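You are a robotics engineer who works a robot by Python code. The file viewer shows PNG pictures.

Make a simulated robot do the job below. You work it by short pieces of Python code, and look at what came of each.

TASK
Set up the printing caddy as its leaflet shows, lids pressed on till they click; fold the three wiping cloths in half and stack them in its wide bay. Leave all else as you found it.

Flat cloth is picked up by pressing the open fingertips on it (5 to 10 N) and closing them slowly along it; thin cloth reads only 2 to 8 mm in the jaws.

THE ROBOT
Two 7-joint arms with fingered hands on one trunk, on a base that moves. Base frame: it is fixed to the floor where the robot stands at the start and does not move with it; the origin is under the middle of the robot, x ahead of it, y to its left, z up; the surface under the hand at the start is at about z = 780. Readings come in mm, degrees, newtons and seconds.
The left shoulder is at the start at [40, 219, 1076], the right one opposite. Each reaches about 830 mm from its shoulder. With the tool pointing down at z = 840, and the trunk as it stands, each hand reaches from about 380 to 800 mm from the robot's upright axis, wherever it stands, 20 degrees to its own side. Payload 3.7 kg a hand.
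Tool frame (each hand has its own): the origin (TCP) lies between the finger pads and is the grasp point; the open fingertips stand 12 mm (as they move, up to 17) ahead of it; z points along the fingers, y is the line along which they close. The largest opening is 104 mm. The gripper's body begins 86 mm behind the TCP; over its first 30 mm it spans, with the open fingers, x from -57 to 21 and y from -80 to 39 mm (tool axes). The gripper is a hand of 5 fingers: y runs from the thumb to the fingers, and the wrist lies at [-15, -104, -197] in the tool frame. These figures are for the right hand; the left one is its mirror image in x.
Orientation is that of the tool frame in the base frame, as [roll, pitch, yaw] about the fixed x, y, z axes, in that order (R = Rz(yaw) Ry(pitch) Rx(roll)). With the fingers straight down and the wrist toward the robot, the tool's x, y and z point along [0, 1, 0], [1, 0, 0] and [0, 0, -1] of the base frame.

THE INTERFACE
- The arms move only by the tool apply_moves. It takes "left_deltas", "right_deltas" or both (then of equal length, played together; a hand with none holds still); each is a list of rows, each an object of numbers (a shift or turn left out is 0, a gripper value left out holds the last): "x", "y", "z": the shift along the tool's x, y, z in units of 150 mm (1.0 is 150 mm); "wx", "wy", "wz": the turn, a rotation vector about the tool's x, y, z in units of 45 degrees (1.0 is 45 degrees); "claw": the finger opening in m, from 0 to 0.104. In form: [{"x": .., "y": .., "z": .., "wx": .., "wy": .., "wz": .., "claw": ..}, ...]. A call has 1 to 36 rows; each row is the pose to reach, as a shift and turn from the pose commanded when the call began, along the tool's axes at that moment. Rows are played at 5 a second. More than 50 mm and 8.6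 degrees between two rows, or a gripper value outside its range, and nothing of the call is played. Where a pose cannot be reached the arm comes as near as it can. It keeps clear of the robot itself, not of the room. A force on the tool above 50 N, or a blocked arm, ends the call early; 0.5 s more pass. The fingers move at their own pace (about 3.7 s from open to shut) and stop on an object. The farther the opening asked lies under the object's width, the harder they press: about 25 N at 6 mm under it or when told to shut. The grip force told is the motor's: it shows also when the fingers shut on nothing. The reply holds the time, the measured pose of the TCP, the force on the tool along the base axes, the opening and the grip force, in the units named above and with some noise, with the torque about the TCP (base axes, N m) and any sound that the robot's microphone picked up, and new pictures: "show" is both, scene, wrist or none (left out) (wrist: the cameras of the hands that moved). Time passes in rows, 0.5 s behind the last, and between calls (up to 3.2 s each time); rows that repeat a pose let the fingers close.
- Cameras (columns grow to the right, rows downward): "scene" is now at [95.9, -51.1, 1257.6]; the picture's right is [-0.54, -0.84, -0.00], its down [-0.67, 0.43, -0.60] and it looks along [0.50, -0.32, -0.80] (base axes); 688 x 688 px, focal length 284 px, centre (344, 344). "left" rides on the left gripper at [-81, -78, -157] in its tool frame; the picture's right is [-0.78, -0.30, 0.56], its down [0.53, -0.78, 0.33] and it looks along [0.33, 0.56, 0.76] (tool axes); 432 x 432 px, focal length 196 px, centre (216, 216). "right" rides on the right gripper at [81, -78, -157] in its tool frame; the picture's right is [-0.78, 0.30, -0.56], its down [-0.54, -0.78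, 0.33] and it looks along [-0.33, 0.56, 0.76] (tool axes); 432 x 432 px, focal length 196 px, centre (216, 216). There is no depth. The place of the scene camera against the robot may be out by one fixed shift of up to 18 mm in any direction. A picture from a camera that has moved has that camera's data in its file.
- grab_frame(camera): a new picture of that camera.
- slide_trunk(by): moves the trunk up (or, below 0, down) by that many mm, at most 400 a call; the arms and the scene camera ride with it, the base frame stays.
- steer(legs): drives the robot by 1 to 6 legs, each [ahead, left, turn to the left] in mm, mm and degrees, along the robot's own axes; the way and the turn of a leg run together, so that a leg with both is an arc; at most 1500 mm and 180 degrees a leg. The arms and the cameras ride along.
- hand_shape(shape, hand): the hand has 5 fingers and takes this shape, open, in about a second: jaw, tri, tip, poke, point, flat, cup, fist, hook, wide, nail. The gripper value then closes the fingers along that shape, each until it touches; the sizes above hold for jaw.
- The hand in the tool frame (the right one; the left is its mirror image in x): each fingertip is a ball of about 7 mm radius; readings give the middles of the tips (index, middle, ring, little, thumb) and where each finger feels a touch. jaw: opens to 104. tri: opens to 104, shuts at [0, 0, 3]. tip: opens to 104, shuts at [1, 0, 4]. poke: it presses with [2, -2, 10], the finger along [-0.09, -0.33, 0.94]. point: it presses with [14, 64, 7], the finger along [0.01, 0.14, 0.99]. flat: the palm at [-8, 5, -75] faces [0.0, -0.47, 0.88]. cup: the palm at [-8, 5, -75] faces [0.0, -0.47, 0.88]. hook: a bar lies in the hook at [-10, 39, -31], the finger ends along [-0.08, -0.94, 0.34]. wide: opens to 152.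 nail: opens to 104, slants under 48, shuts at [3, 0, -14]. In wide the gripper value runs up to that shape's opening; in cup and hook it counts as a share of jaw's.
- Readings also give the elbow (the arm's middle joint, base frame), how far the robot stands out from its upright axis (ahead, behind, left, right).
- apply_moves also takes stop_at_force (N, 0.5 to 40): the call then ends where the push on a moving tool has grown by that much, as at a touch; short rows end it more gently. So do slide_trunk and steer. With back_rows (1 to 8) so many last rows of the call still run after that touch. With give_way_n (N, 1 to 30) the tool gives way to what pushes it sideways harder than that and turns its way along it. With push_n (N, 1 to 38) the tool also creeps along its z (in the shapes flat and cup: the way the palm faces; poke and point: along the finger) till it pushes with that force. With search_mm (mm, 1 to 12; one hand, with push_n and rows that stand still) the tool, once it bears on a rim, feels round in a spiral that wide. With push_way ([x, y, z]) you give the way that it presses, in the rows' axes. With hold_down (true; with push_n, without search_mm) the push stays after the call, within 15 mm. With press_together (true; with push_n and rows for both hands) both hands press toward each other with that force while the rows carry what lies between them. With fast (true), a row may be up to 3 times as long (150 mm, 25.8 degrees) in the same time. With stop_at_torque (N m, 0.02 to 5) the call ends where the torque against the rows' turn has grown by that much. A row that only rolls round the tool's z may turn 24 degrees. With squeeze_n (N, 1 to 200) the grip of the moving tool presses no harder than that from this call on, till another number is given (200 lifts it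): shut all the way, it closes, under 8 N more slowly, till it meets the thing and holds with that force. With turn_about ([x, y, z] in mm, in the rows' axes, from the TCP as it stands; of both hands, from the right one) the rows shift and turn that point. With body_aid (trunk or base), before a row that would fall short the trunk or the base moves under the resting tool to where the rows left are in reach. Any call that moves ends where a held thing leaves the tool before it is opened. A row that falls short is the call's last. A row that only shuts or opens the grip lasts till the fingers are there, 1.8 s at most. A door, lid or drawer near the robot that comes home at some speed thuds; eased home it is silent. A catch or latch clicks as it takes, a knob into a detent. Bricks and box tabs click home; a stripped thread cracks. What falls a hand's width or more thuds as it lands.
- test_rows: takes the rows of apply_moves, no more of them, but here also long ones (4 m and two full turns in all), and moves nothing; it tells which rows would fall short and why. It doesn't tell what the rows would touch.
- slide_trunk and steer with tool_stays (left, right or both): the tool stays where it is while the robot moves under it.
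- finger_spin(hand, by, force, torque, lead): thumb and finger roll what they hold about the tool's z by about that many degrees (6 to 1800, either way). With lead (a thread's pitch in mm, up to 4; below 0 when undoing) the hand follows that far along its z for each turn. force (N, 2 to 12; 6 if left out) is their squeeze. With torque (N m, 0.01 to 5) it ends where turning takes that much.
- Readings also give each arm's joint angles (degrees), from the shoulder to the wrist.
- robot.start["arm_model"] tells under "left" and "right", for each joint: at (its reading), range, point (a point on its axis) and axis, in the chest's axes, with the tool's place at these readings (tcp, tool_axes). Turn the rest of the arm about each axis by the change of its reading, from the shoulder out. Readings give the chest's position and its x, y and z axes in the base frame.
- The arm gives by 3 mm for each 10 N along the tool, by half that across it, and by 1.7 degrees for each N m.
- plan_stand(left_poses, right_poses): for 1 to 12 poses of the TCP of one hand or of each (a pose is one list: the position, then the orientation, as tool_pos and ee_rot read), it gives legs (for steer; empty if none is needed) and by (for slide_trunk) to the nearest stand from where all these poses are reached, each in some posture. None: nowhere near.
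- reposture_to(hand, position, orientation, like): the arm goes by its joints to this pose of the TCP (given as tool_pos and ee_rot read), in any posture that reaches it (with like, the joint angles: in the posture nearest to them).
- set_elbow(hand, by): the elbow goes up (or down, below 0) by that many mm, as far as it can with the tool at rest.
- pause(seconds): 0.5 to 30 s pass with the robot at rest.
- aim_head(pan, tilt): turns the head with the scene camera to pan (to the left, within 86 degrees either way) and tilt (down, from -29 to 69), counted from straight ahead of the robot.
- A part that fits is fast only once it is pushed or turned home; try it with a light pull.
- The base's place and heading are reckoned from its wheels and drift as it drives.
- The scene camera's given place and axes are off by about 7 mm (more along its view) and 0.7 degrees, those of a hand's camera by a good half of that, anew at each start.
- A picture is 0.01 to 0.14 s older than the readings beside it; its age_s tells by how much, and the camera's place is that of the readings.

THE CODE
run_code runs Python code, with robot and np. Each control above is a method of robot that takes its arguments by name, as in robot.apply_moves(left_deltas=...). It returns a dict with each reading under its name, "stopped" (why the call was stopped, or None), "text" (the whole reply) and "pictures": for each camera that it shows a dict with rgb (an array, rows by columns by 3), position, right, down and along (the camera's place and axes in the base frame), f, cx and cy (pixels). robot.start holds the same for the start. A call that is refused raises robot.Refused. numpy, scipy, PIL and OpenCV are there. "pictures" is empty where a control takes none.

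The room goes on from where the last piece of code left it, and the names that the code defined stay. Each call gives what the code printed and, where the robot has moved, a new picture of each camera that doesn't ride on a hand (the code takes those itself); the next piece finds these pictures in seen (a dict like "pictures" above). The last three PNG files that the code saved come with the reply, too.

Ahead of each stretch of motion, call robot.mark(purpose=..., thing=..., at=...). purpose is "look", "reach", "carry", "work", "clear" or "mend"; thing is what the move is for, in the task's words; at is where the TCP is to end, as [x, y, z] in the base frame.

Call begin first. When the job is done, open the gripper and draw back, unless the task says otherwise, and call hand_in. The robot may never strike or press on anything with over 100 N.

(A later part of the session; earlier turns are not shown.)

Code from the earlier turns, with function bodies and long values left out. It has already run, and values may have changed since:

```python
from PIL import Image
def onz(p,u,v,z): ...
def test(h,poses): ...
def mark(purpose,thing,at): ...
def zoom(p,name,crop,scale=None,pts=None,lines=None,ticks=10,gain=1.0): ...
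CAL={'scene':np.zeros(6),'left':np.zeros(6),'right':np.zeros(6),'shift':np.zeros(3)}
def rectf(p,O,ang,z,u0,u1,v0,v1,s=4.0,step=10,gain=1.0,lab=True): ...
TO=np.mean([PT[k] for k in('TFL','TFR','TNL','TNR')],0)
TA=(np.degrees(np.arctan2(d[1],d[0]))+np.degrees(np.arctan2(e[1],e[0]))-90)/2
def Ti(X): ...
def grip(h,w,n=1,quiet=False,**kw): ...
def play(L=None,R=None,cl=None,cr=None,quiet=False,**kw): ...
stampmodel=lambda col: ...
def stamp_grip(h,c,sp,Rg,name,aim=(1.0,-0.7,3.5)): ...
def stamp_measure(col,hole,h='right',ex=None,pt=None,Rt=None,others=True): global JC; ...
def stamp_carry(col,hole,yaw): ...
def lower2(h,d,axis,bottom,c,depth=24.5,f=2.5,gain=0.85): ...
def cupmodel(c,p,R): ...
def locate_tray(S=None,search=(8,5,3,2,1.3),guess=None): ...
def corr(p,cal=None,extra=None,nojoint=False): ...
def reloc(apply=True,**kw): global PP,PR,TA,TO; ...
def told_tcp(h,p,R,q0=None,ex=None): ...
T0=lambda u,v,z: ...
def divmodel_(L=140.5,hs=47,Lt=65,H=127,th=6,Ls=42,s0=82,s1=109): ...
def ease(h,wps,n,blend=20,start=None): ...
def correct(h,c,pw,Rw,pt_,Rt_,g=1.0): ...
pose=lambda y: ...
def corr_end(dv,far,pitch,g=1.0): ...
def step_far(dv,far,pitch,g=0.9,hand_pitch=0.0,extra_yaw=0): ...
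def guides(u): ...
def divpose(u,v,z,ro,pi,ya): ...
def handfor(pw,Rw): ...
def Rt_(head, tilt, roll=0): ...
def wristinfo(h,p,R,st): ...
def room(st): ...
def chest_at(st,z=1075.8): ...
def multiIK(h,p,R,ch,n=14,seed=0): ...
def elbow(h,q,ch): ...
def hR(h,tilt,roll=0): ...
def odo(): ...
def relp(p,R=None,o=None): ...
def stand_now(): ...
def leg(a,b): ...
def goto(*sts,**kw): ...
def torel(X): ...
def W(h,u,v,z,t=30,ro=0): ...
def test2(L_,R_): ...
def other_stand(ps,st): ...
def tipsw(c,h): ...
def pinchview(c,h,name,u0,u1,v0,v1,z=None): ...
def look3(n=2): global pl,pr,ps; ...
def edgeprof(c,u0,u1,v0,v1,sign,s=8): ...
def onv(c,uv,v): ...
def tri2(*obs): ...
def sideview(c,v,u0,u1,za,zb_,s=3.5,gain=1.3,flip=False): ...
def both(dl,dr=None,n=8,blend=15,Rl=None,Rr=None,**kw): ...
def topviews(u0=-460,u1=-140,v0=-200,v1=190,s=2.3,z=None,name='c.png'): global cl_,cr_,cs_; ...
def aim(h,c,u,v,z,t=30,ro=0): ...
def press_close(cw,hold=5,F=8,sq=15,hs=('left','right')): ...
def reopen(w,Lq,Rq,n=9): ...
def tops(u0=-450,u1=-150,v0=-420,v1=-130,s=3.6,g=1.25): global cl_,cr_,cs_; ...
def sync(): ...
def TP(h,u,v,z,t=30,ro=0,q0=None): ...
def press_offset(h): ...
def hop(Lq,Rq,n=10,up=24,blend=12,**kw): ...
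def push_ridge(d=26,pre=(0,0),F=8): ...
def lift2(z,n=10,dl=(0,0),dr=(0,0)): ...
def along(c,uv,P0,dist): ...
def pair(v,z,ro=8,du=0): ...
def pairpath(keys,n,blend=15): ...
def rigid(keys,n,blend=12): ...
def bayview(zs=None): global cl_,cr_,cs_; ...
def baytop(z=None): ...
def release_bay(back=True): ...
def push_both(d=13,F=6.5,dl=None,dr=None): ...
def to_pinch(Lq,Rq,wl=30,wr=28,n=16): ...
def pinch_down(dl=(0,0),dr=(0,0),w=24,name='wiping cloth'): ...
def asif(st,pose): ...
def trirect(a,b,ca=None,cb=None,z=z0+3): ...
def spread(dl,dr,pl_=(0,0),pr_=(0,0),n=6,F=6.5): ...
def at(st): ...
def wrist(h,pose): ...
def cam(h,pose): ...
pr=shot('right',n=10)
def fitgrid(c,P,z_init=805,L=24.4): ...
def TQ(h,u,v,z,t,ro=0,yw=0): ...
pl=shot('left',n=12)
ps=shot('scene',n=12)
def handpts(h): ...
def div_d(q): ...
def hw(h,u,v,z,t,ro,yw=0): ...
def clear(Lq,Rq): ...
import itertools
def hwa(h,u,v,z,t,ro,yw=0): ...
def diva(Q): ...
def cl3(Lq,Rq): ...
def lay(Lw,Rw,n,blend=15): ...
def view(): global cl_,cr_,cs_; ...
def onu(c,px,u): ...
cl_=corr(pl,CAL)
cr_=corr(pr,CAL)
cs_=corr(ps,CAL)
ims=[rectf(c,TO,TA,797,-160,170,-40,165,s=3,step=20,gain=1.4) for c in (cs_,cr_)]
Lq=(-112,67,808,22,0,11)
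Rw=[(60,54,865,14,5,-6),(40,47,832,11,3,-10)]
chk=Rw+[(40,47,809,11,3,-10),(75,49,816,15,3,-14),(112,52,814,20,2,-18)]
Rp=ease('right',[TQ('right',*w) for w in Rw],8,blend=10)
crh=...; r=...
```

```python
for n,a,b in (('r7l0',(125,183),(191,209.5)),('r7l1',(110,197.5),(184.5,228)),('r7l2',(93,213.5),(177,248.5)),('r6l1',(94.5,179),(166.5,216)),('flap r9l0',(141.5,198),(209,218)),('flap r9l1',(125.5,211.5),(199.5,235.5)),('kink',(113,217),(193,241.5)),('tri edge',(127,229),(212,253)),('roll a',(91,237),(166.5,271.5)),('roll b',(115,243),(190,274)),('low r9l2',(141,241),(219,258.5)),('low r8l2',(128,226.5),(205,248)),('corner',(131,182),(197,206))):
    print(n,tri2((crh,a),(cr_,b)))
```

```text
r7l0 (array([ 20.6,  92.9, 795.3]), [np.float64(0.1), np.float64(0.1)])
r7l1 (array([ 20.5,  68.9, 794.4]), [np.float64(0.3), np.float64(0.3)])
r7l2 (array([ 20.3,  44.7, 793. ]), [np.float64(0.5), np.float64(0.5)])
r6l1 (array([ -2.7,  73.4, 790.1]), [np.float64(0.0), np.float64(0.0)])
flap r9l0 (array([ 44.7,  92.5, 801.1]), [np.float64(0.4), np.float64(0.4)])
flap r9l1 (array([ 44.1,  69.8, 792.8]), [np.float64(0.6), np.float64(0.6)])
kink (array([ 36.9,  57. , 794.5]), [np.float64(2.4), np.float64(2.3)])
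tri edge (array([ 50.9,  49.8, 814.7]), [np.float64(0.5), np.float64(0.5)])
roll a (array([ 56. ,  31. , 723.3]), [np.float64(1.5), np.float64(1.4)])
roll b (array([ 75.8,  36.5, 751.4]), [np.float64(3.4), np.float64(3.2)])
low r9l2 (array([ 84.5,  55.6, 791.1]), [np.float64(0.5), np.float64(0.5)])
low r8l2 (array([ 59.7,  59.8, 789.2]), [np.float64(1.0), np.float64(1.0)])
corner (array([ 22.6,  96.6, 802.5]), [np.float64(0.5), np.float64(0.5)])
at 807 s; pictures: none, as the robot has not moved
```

```python
Rw=[(37,50,820,9,3,-22),(37,50,808.5,9,3,-24)]
print([np.round(cl3(Lq,a)).tolist() for a in Rw])
Rp=ease('right',[TQ('right',*w) for w in Rw],5,blend=3)
r=test('right',Rp)
if 'every row is in reach' in r['text']:
    mark('reach','wiping cloth',Rp[-1][0])
    r=play(R=Rp,cr=17,stop_at_force=3); view()
    zoom(pr,'b.png',(140,180,280,320),scale=7,gain=1.3)
    print([np.round(Ti(x),1) for x in tipsw(cr_,'right')])
```

```text
[[42.0, 20.0, 22.0], [42.0, 18.0, 10.0]]
every row is in reach
right fingertips at the last pose, as now bent (base frame): [[689.0, 158.0, 799.0], [677.0, 142.0, 852.0], [688.0, 132.0, 864.0], [696.0, 125.0, 872.0], [667.0, 126.0, 803.0]]
t 808.3 stopped: None
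  right [677.7, 142.5, 804.8] [-177.0, 10.2, 145.9] F [-0.1, -0.1, 0.8] M [0.0, -0.04, 0.0] w 13.1 gf 0.1 q [65, 41, -59, 71, 64, -62, -12]
a.png origin 150 180 scale 4.5
b.png origin 0 80 scale 3.3
c.png origin 390 230 scale 5.5
[-112.3   67.3  808.6] [ 35.   49.2 809.5]
b.png origin 140 180 scale 7
[array([ 42. ,  62.3, 804.6]), array([ 29.1,  34.6, 807.2])]
at 808 s; pictures: scene, a.png, c.png, b.png
```

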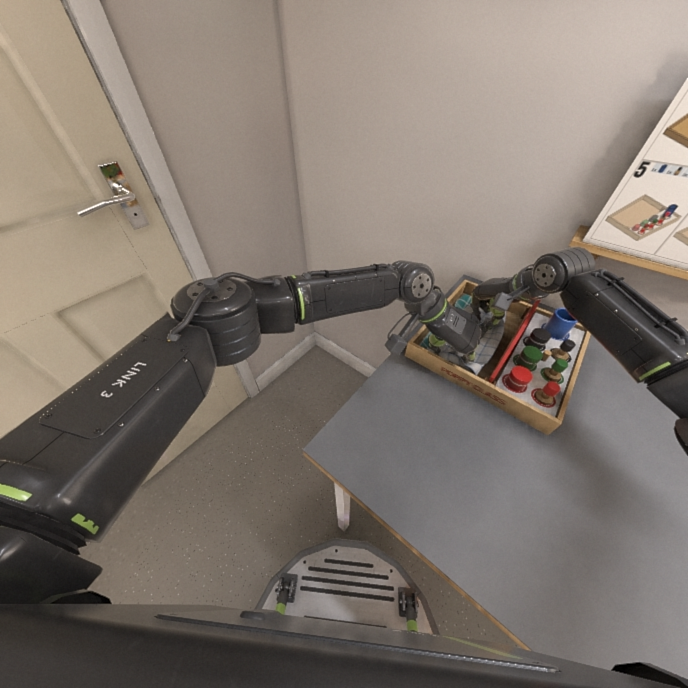

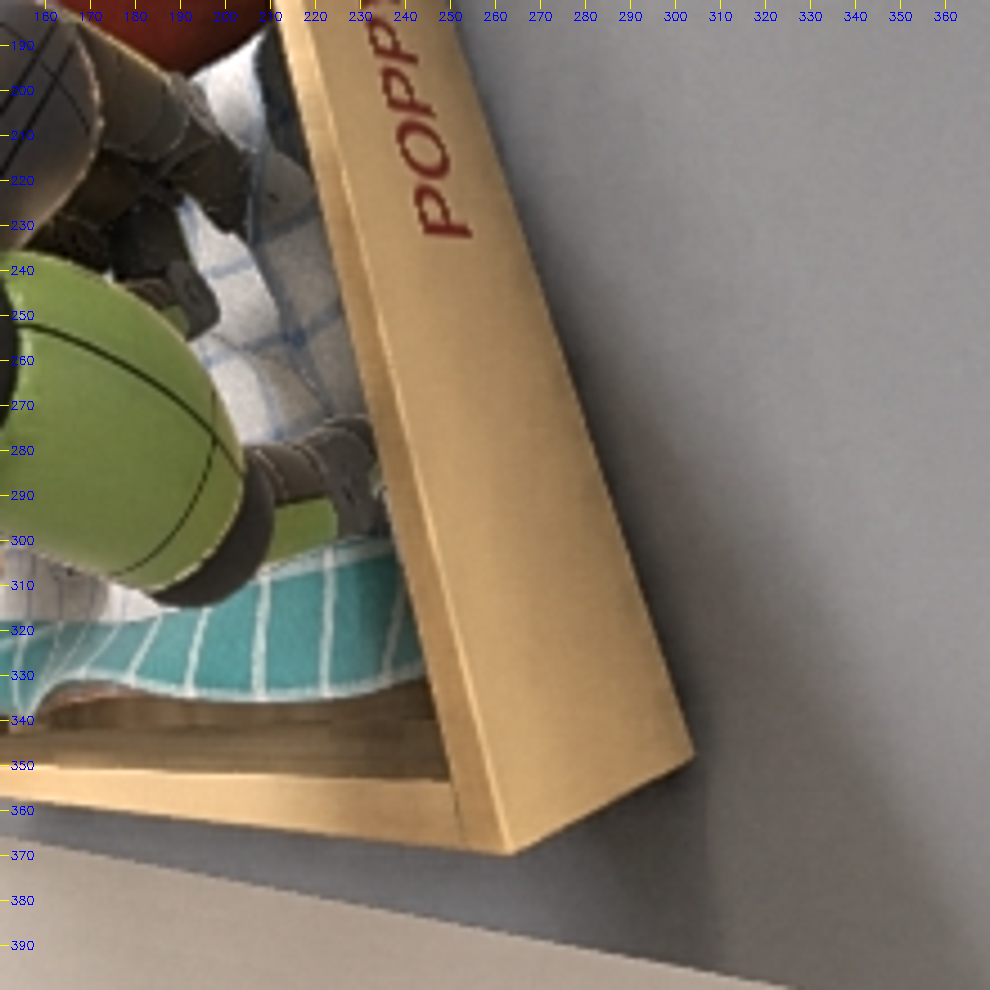

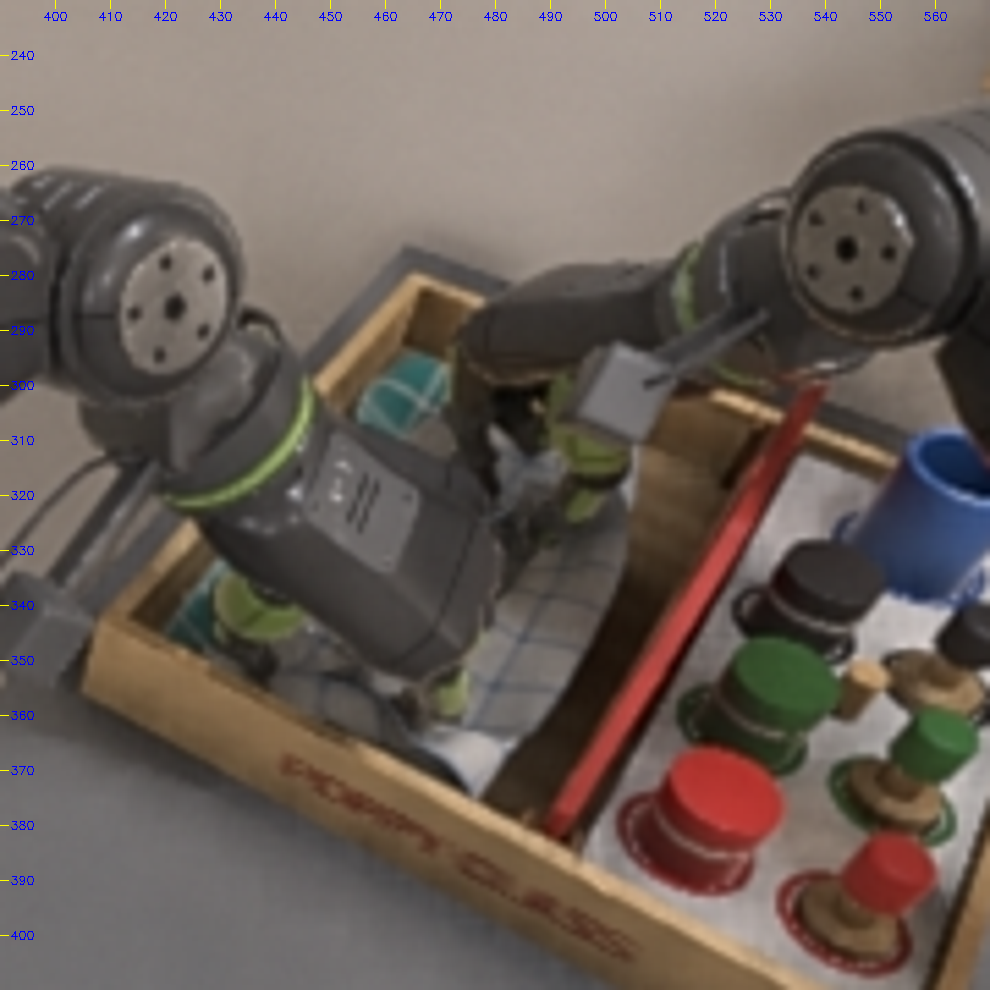

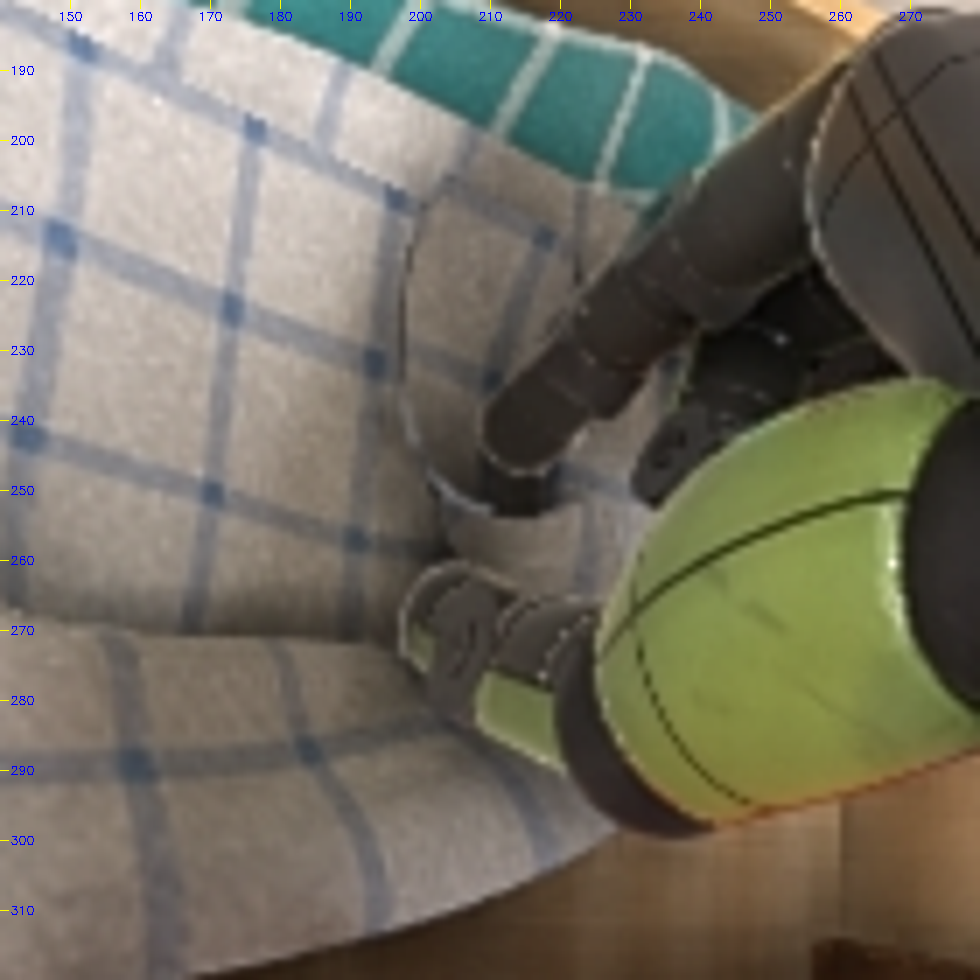

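```python
mark('work','wiping cloth',TQ('right',72,50,818,12,3,-20)[0])
grip('right',0,squeeze_n=15)
Rw=[(42,50,816,9,3,-24),(72,50,818,13,3,-20)]
Rp=ease('right',[TQ('right',*w) for w in Rw],6,blend=4)
r=play(R=Rp,stop_at_force=4); view()
zoom(pl,'a.png',(150,170,320,340),scale=5.8,gain=1.4)
zoom(pr,'b.png',(40,100,280,340),scale=4.1,gain=1.3)
```

```text
t 809.8 stopped: None
  right [677.7, 142.3, 804.8] [-177.0, 10.2, 146.0] F [-0.3, -0.2, 0.6] M [0.02, -0.04, 0.02] w 0.0 gf 15.0 q [65, 41, -59, 71, 64, -62, -12]
  > right_mean force: [-0.23, -0.17, 0.61]
t 811.9 stopped: None
  right [712.2, 136.8, 814.1] [-176.8, 14.2, 150.3] F [-0.4, -0.1, 0.6] M [-0.01, 0.0, 0.02] w 0.0 gf 15.1 q [68, 38, -58, 61, 66, -60, -24]
a.png origin 150 180 scale 4.5
b.png origin 0 80 scale 3.3
c.png origin 390 230 scale 5.5
[-112.1   67.1  808.3] [ 69.9  49.4 818.8]
a.png origin 150 170 scale 5.8
b.png origin 40 100 scale 4.1
at 812 s; pictures: scene, c.png, a.png, b.png
```

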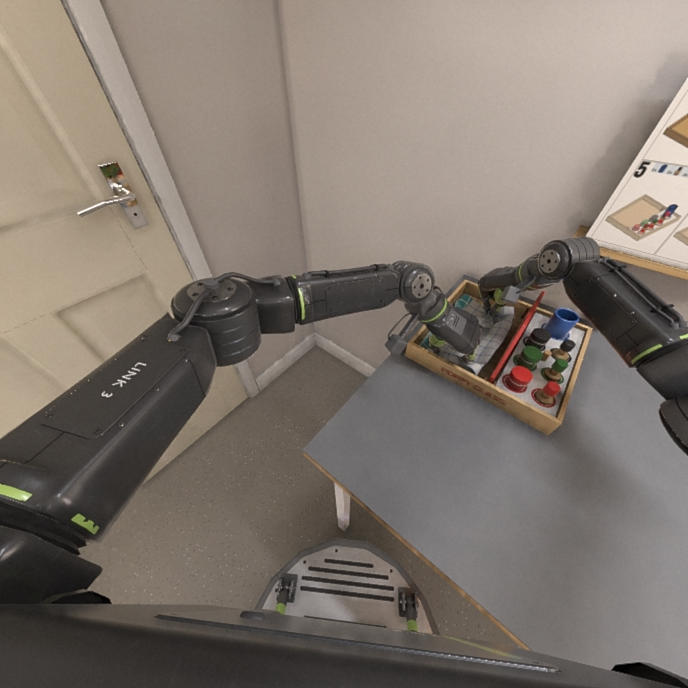

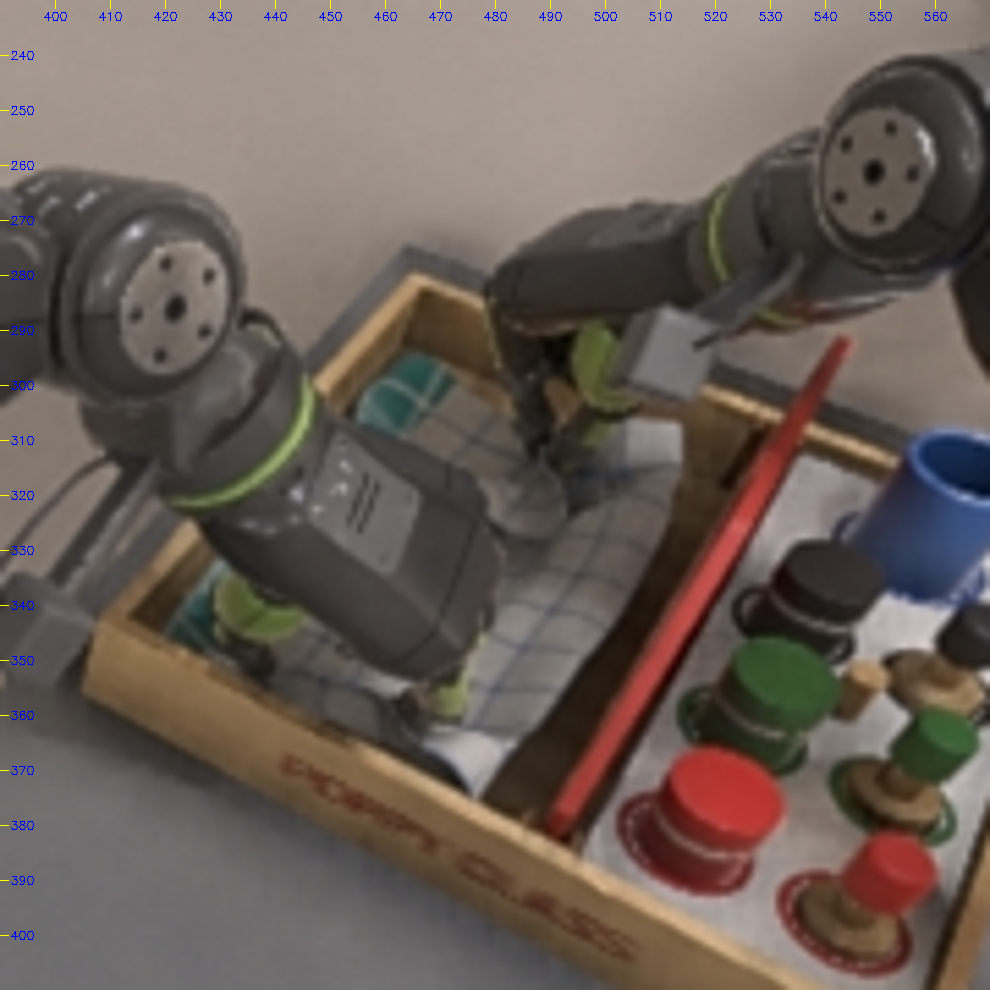

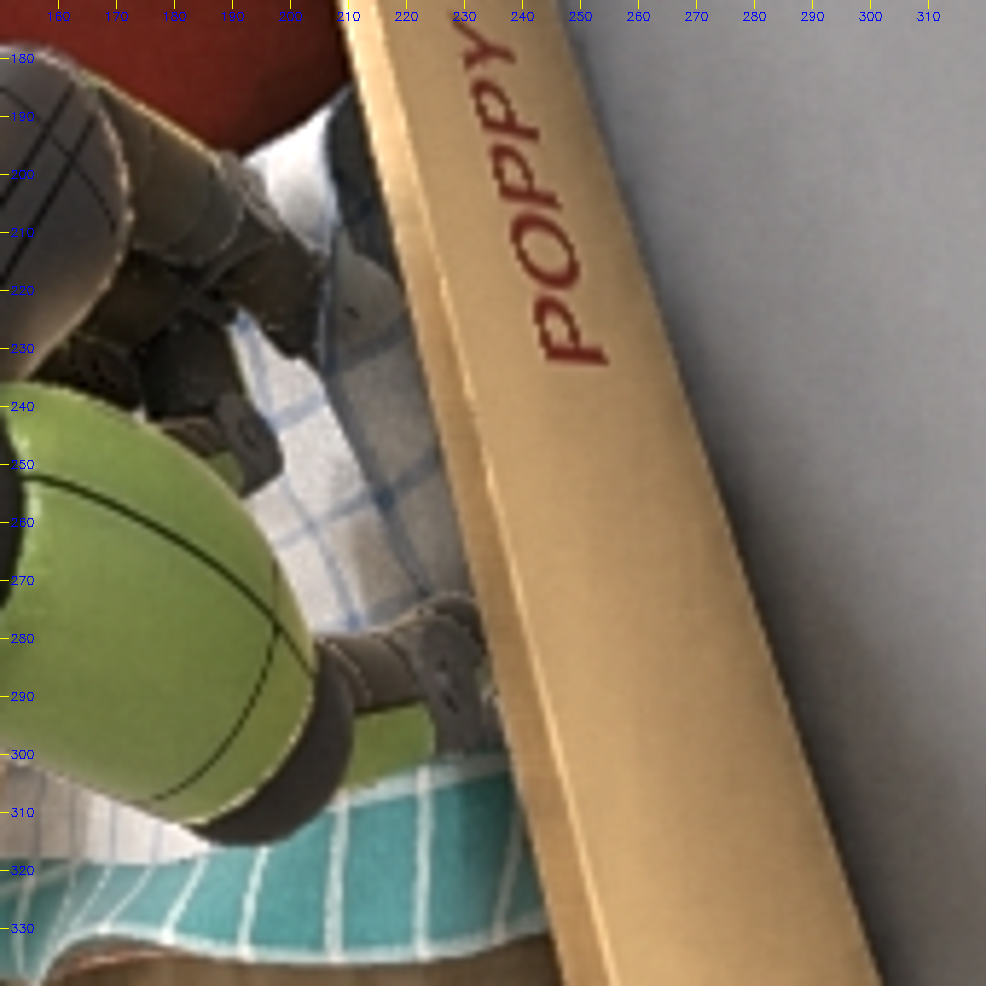

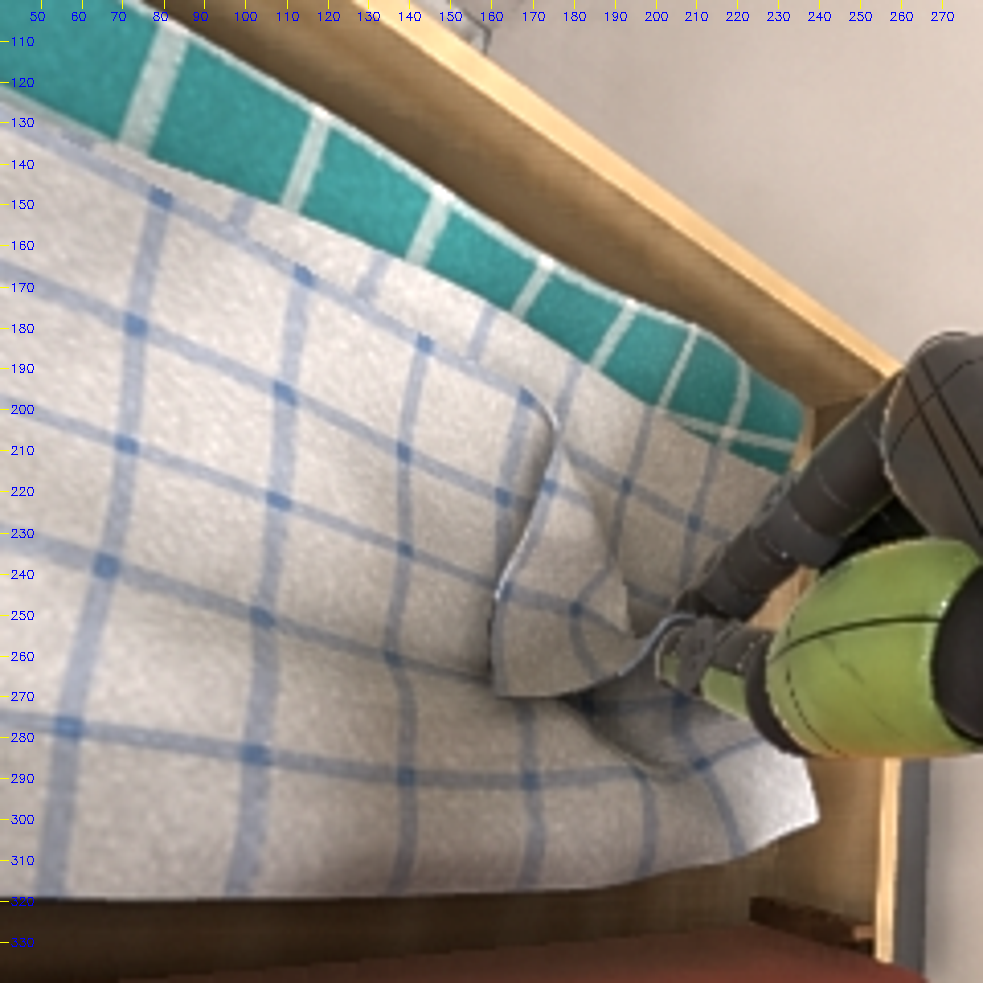

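```python
ims=[rectf(c,TO,TA,797,-160,170,-40,165,s=3,step=20,gain=1.4) for c in (cs_,cr_)]
Image.fromarray(np.hstack(ims)).save('c.png')
zoom(pr,'b.png',(140,185,260,315),scale=7.5,gain=1.4)
for a in ((100,54,826,15,3,-40),(112,56,835,15,2,-60),(112,56,820,12,0,-70)): print(np.round(cl3(Lq,a)),cam('right',TQ('right',*a)),wrist('right',TQ('right',*a)))
```

```text
b.png origin 140 185 scale 7.5
[42. 41. 39.] [-40.  77. 951.] [   6.    8. 1019.]
[42. 58. 74.] [-13. 124. 959.] [   4.   42. 1026.]
[42. 42. 86.] [  2. 134. 952.] [   6.   45. 1012.]
at 812 s; pictures: c.png, b.png
```

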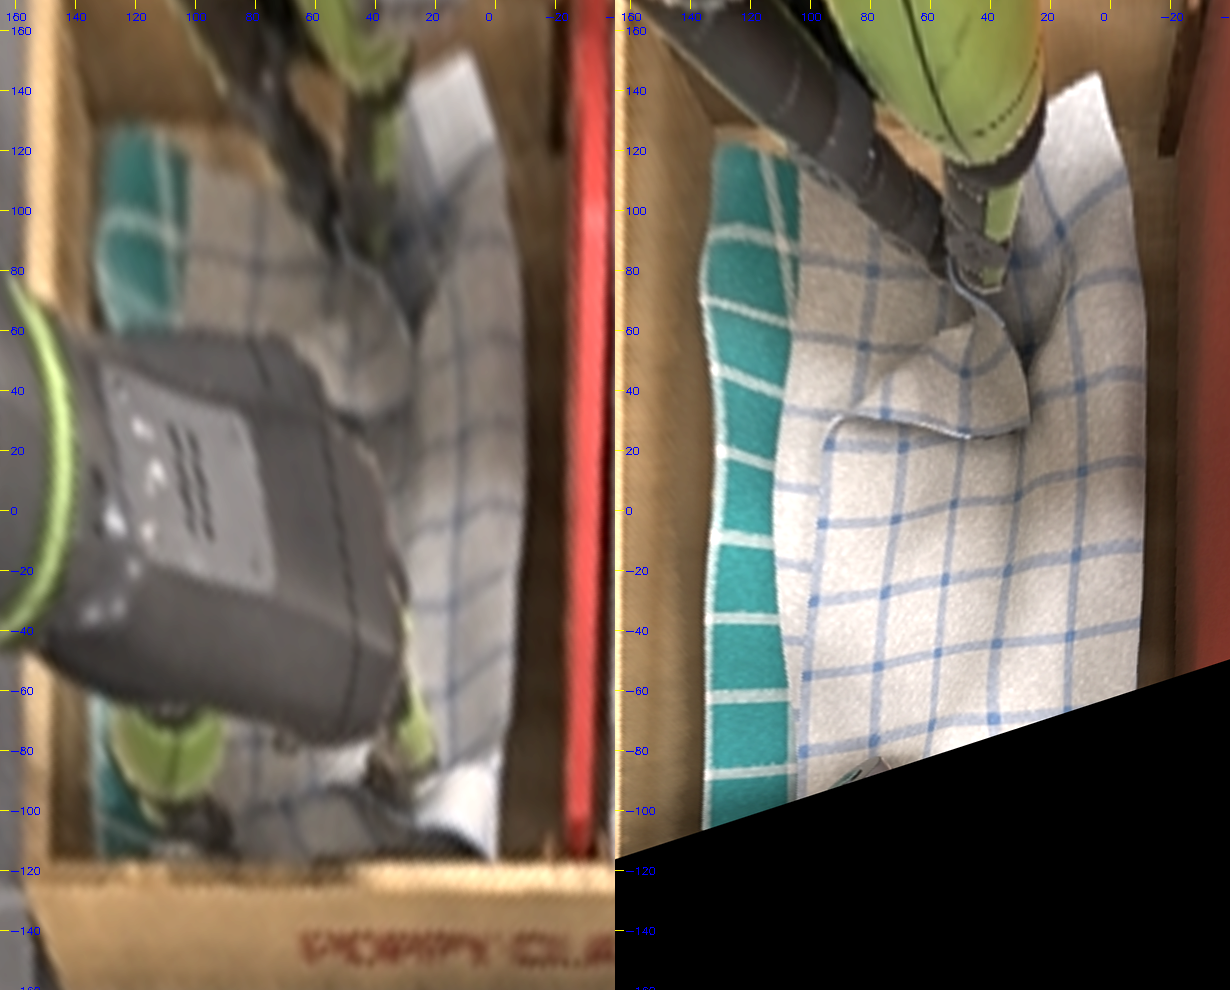

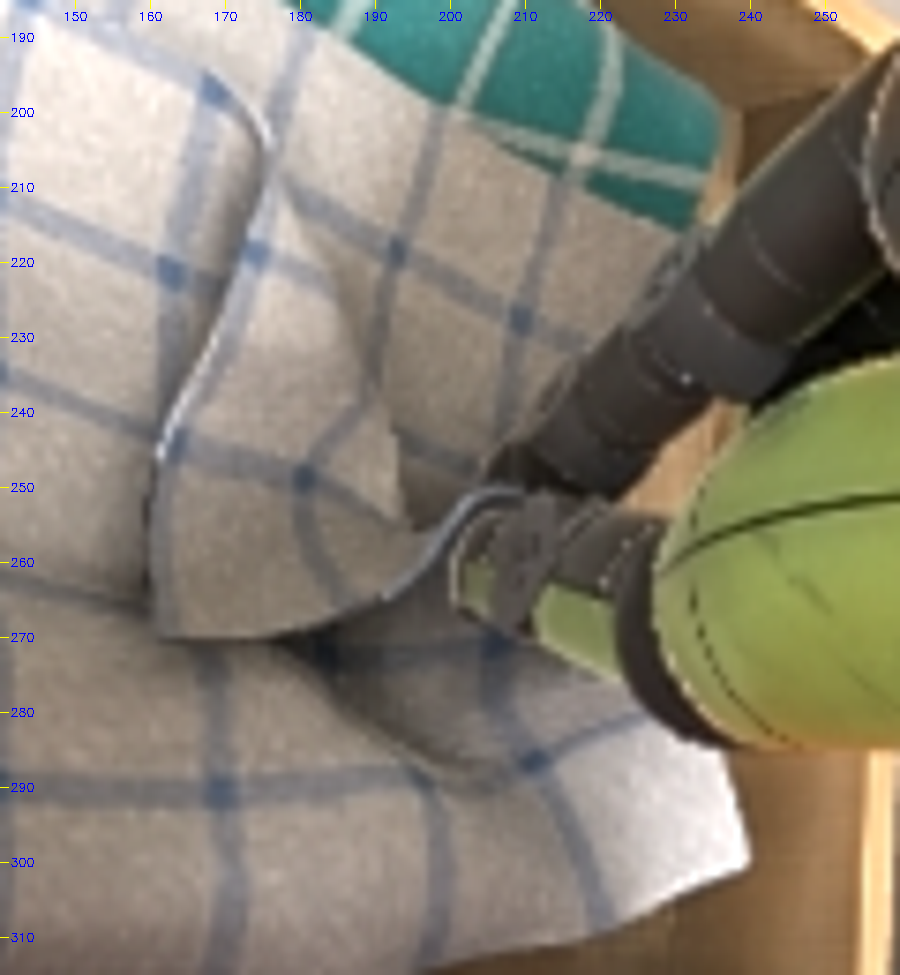

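```python
Rw=[(86,52,838,12,3,-45),(102,54,840,8,2,-88)]
print([np.round(cl3(Lq,a)).tolist() for a in Rw])
Rp=ease('right',[TQ('right',*w) for w in Rw],14,blend=6)
r=test('right',Rp+ease('right',[TQ('right',122,52,820,5,0,-92)],4,start=Rp[-1]))
```

```text
[[42.0, 41.0, 42.0], [42.0, 36.0, 92.0]]
every row is in reach
right fingertips at the last pose, as now bent (base frame): [[765.0, 130.0, 813.0], [759.0, 127.0, 877.0], [753.0, 112.0, 885.0], [749.0, 101.0, 891.0], [755.0, 130.0, 814.0]]
at 812 s; pictures: scene
```

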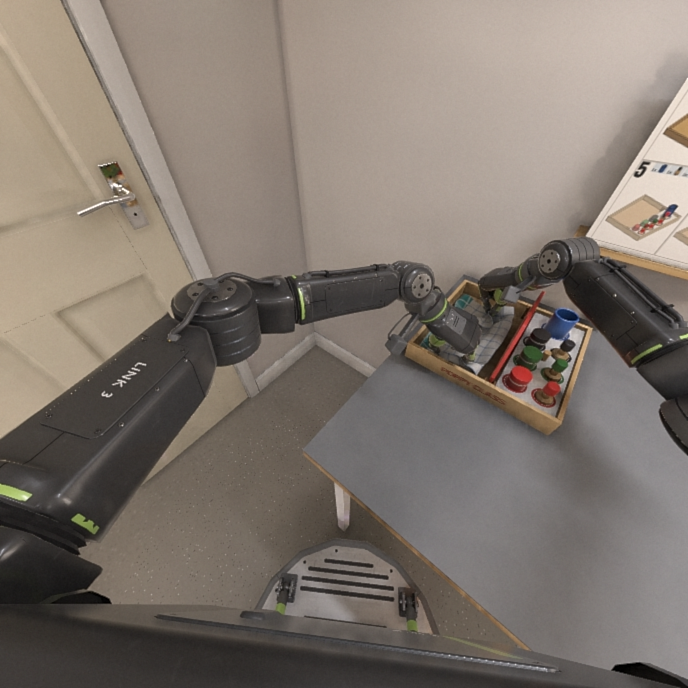

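```python
mark('work','wiping cloth',Rp[-1][0])
r=play(R=Rp,stop_at_force=4); view()
zoom(pl,'a.png',(130,170,320,360),scale=5.2,gain=1.4)
zoom(pr,'b.png',(40,120,300,380),scale=3.8,gain=1.3)
ims=[rectf(c,TO,TA,797,-160,170,-40,165,s=3,step=20,gain=1.4) for c in (cs_,cr_)]
Image.fromarray(np.hstack(ims)).save('c.png')
```

```text
t 815.4 stopped: None
  right [743.0, 134.9, 837.3] [179.9, 10.7, 81.6] F [-0.8, 0.0, 0.0] M [0.03, -0.03, 0.04] w 0.0 gf 15.1 q [76, 22, -62, 45, 30, -79, 49]
a.png origin 150 180 scale 4.5
b.png origin 0 80 scale 3.3
c.png origin 390 230 scale 5.5
[-112.2   67.1  808.4] [101.5  53.5 840.7]
a.png origin 130 170 scale 5.2
b.png origin 40 120 scale 3.8
at 816 s; pictures: scene, a.png, b.png, c.png
```

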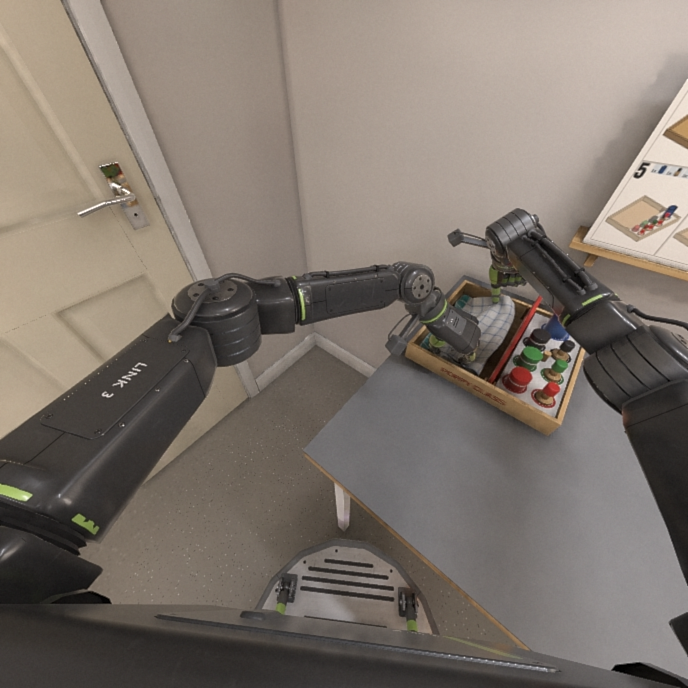

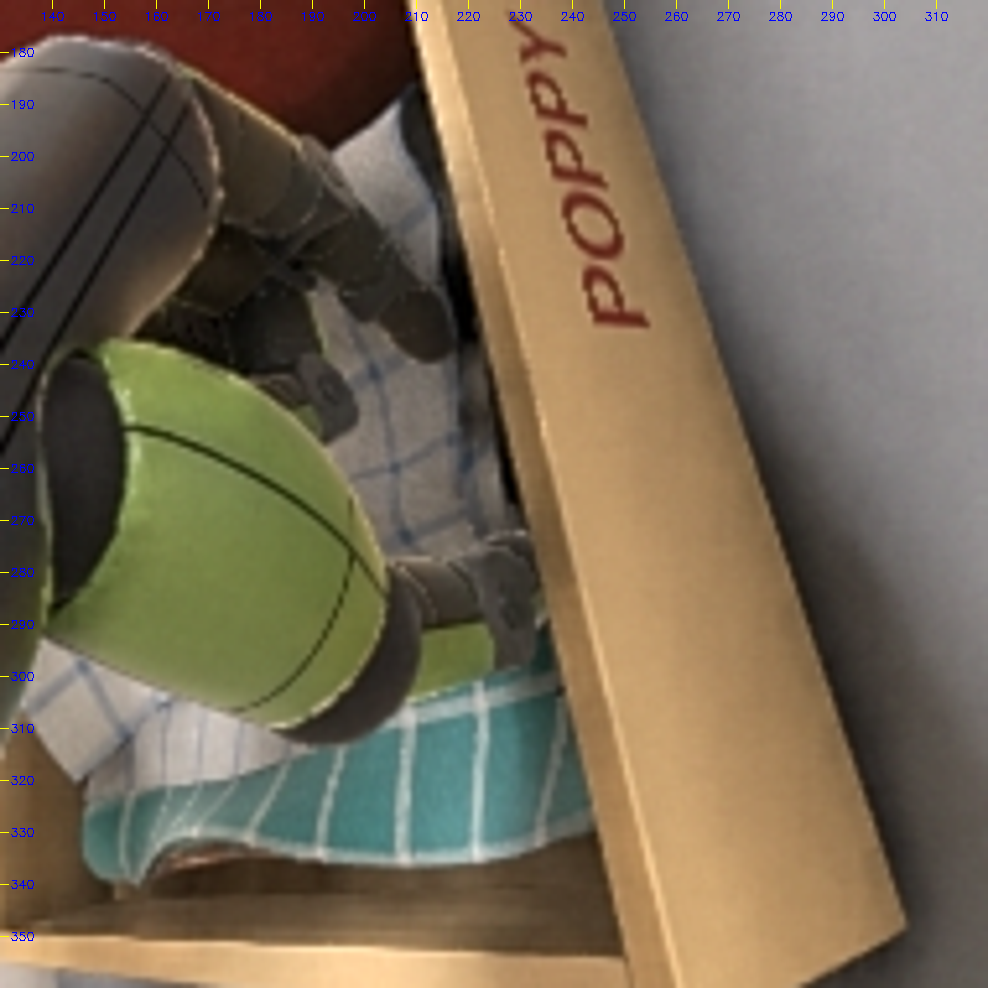

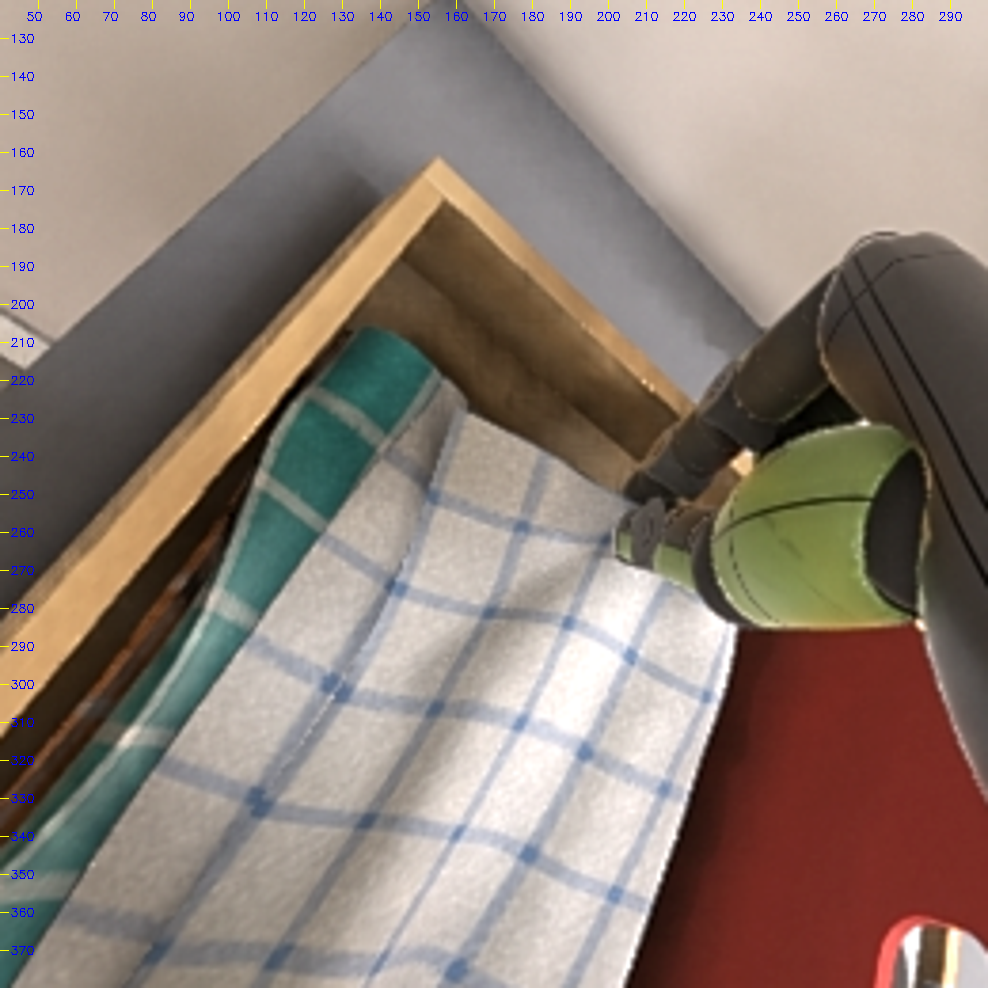

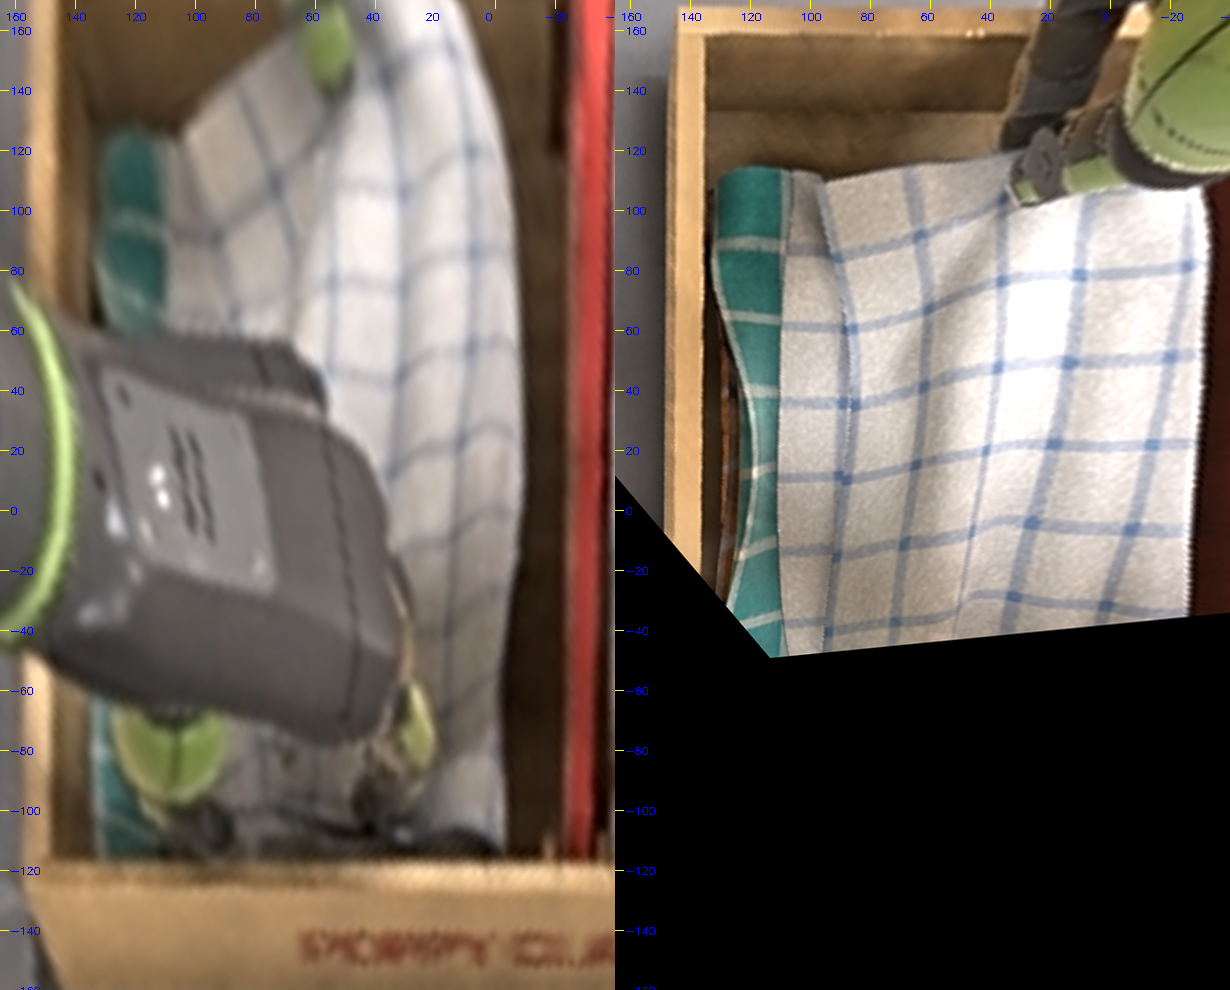

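```python
Rw=[(103,62,828,6,1,-89),(105,62,813,4,0,-90)]
Rp=ease('right',[TQ('right',*w) for w in Rw],6,blend=6)
mark('work','wiping cloth',Rp[-1][0])
r=play(R=Rp,stop_at_force=3)
Lw=[(-112,67,835,20,0,11),(-100,70,880,16,0,14)]
Lp=ease('left',[TQ('left',*w) for w in Lw],8,blend=8)
r=test('left',Lp)
mark('clear','wiping cloth',Lp[-1][0])
r=play(L=Lp); view()
zoom(pl,'a.png',(150,170,350,370),scale=4.9,gain=1.4)
zoom(pr,'b.png',(40,120,300,380),scale=3.8,gain=1.3)
ims=[rectf(c,TO,TA,797,-160,170,-40,165,s=3,step=20,gain=1.4) for c in (cl_,cr_)]
Image.fromarray(np.hstack(ims)).save('c.png')
```

```text
t 818.2 stopped: None
  right [746.5, 142.2, 810.1] [179.8, 4.4, 79.3] F [-0.3, -0.3, 0.8] M [0.05, 0.0, 0.06] w 0.0 gf 15.2 q [73, 22, -60, 45, 30, -74, 54]
every row is in reach
left fingertips at the last pose, as now bent (base frame): [[549.0, 162.0, 879.0], [541.0, 190.0, 930.0], [554.0, 195.0, 944.0], [564.0, 197.0, 953.0], [545.0, 213.0, 880.0]]
t 820.1 stopped: None
  left [546.2, 186.9, 883.5] [179.7, -16.1, 3.6] F [-0.5, -0.4, 0.0] M [0.06, -0.07, 0.07] w 34.7 gf 0.1 q [89, -8, -88, 47, 113, -58, -67]
a.png origin 150 180 scale 4.5
b.png origin 0 80 scale 3.3
c.png origin 390 230 scale 5.5
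[-100.6   69.6  880.5] [104.2  61.3 814.2]
a.png origin 150 170 scale 4.9
b.png origin 40 120 scale 3.8
at 820 s; pictures: scene, a.png, b.png, c.png
```

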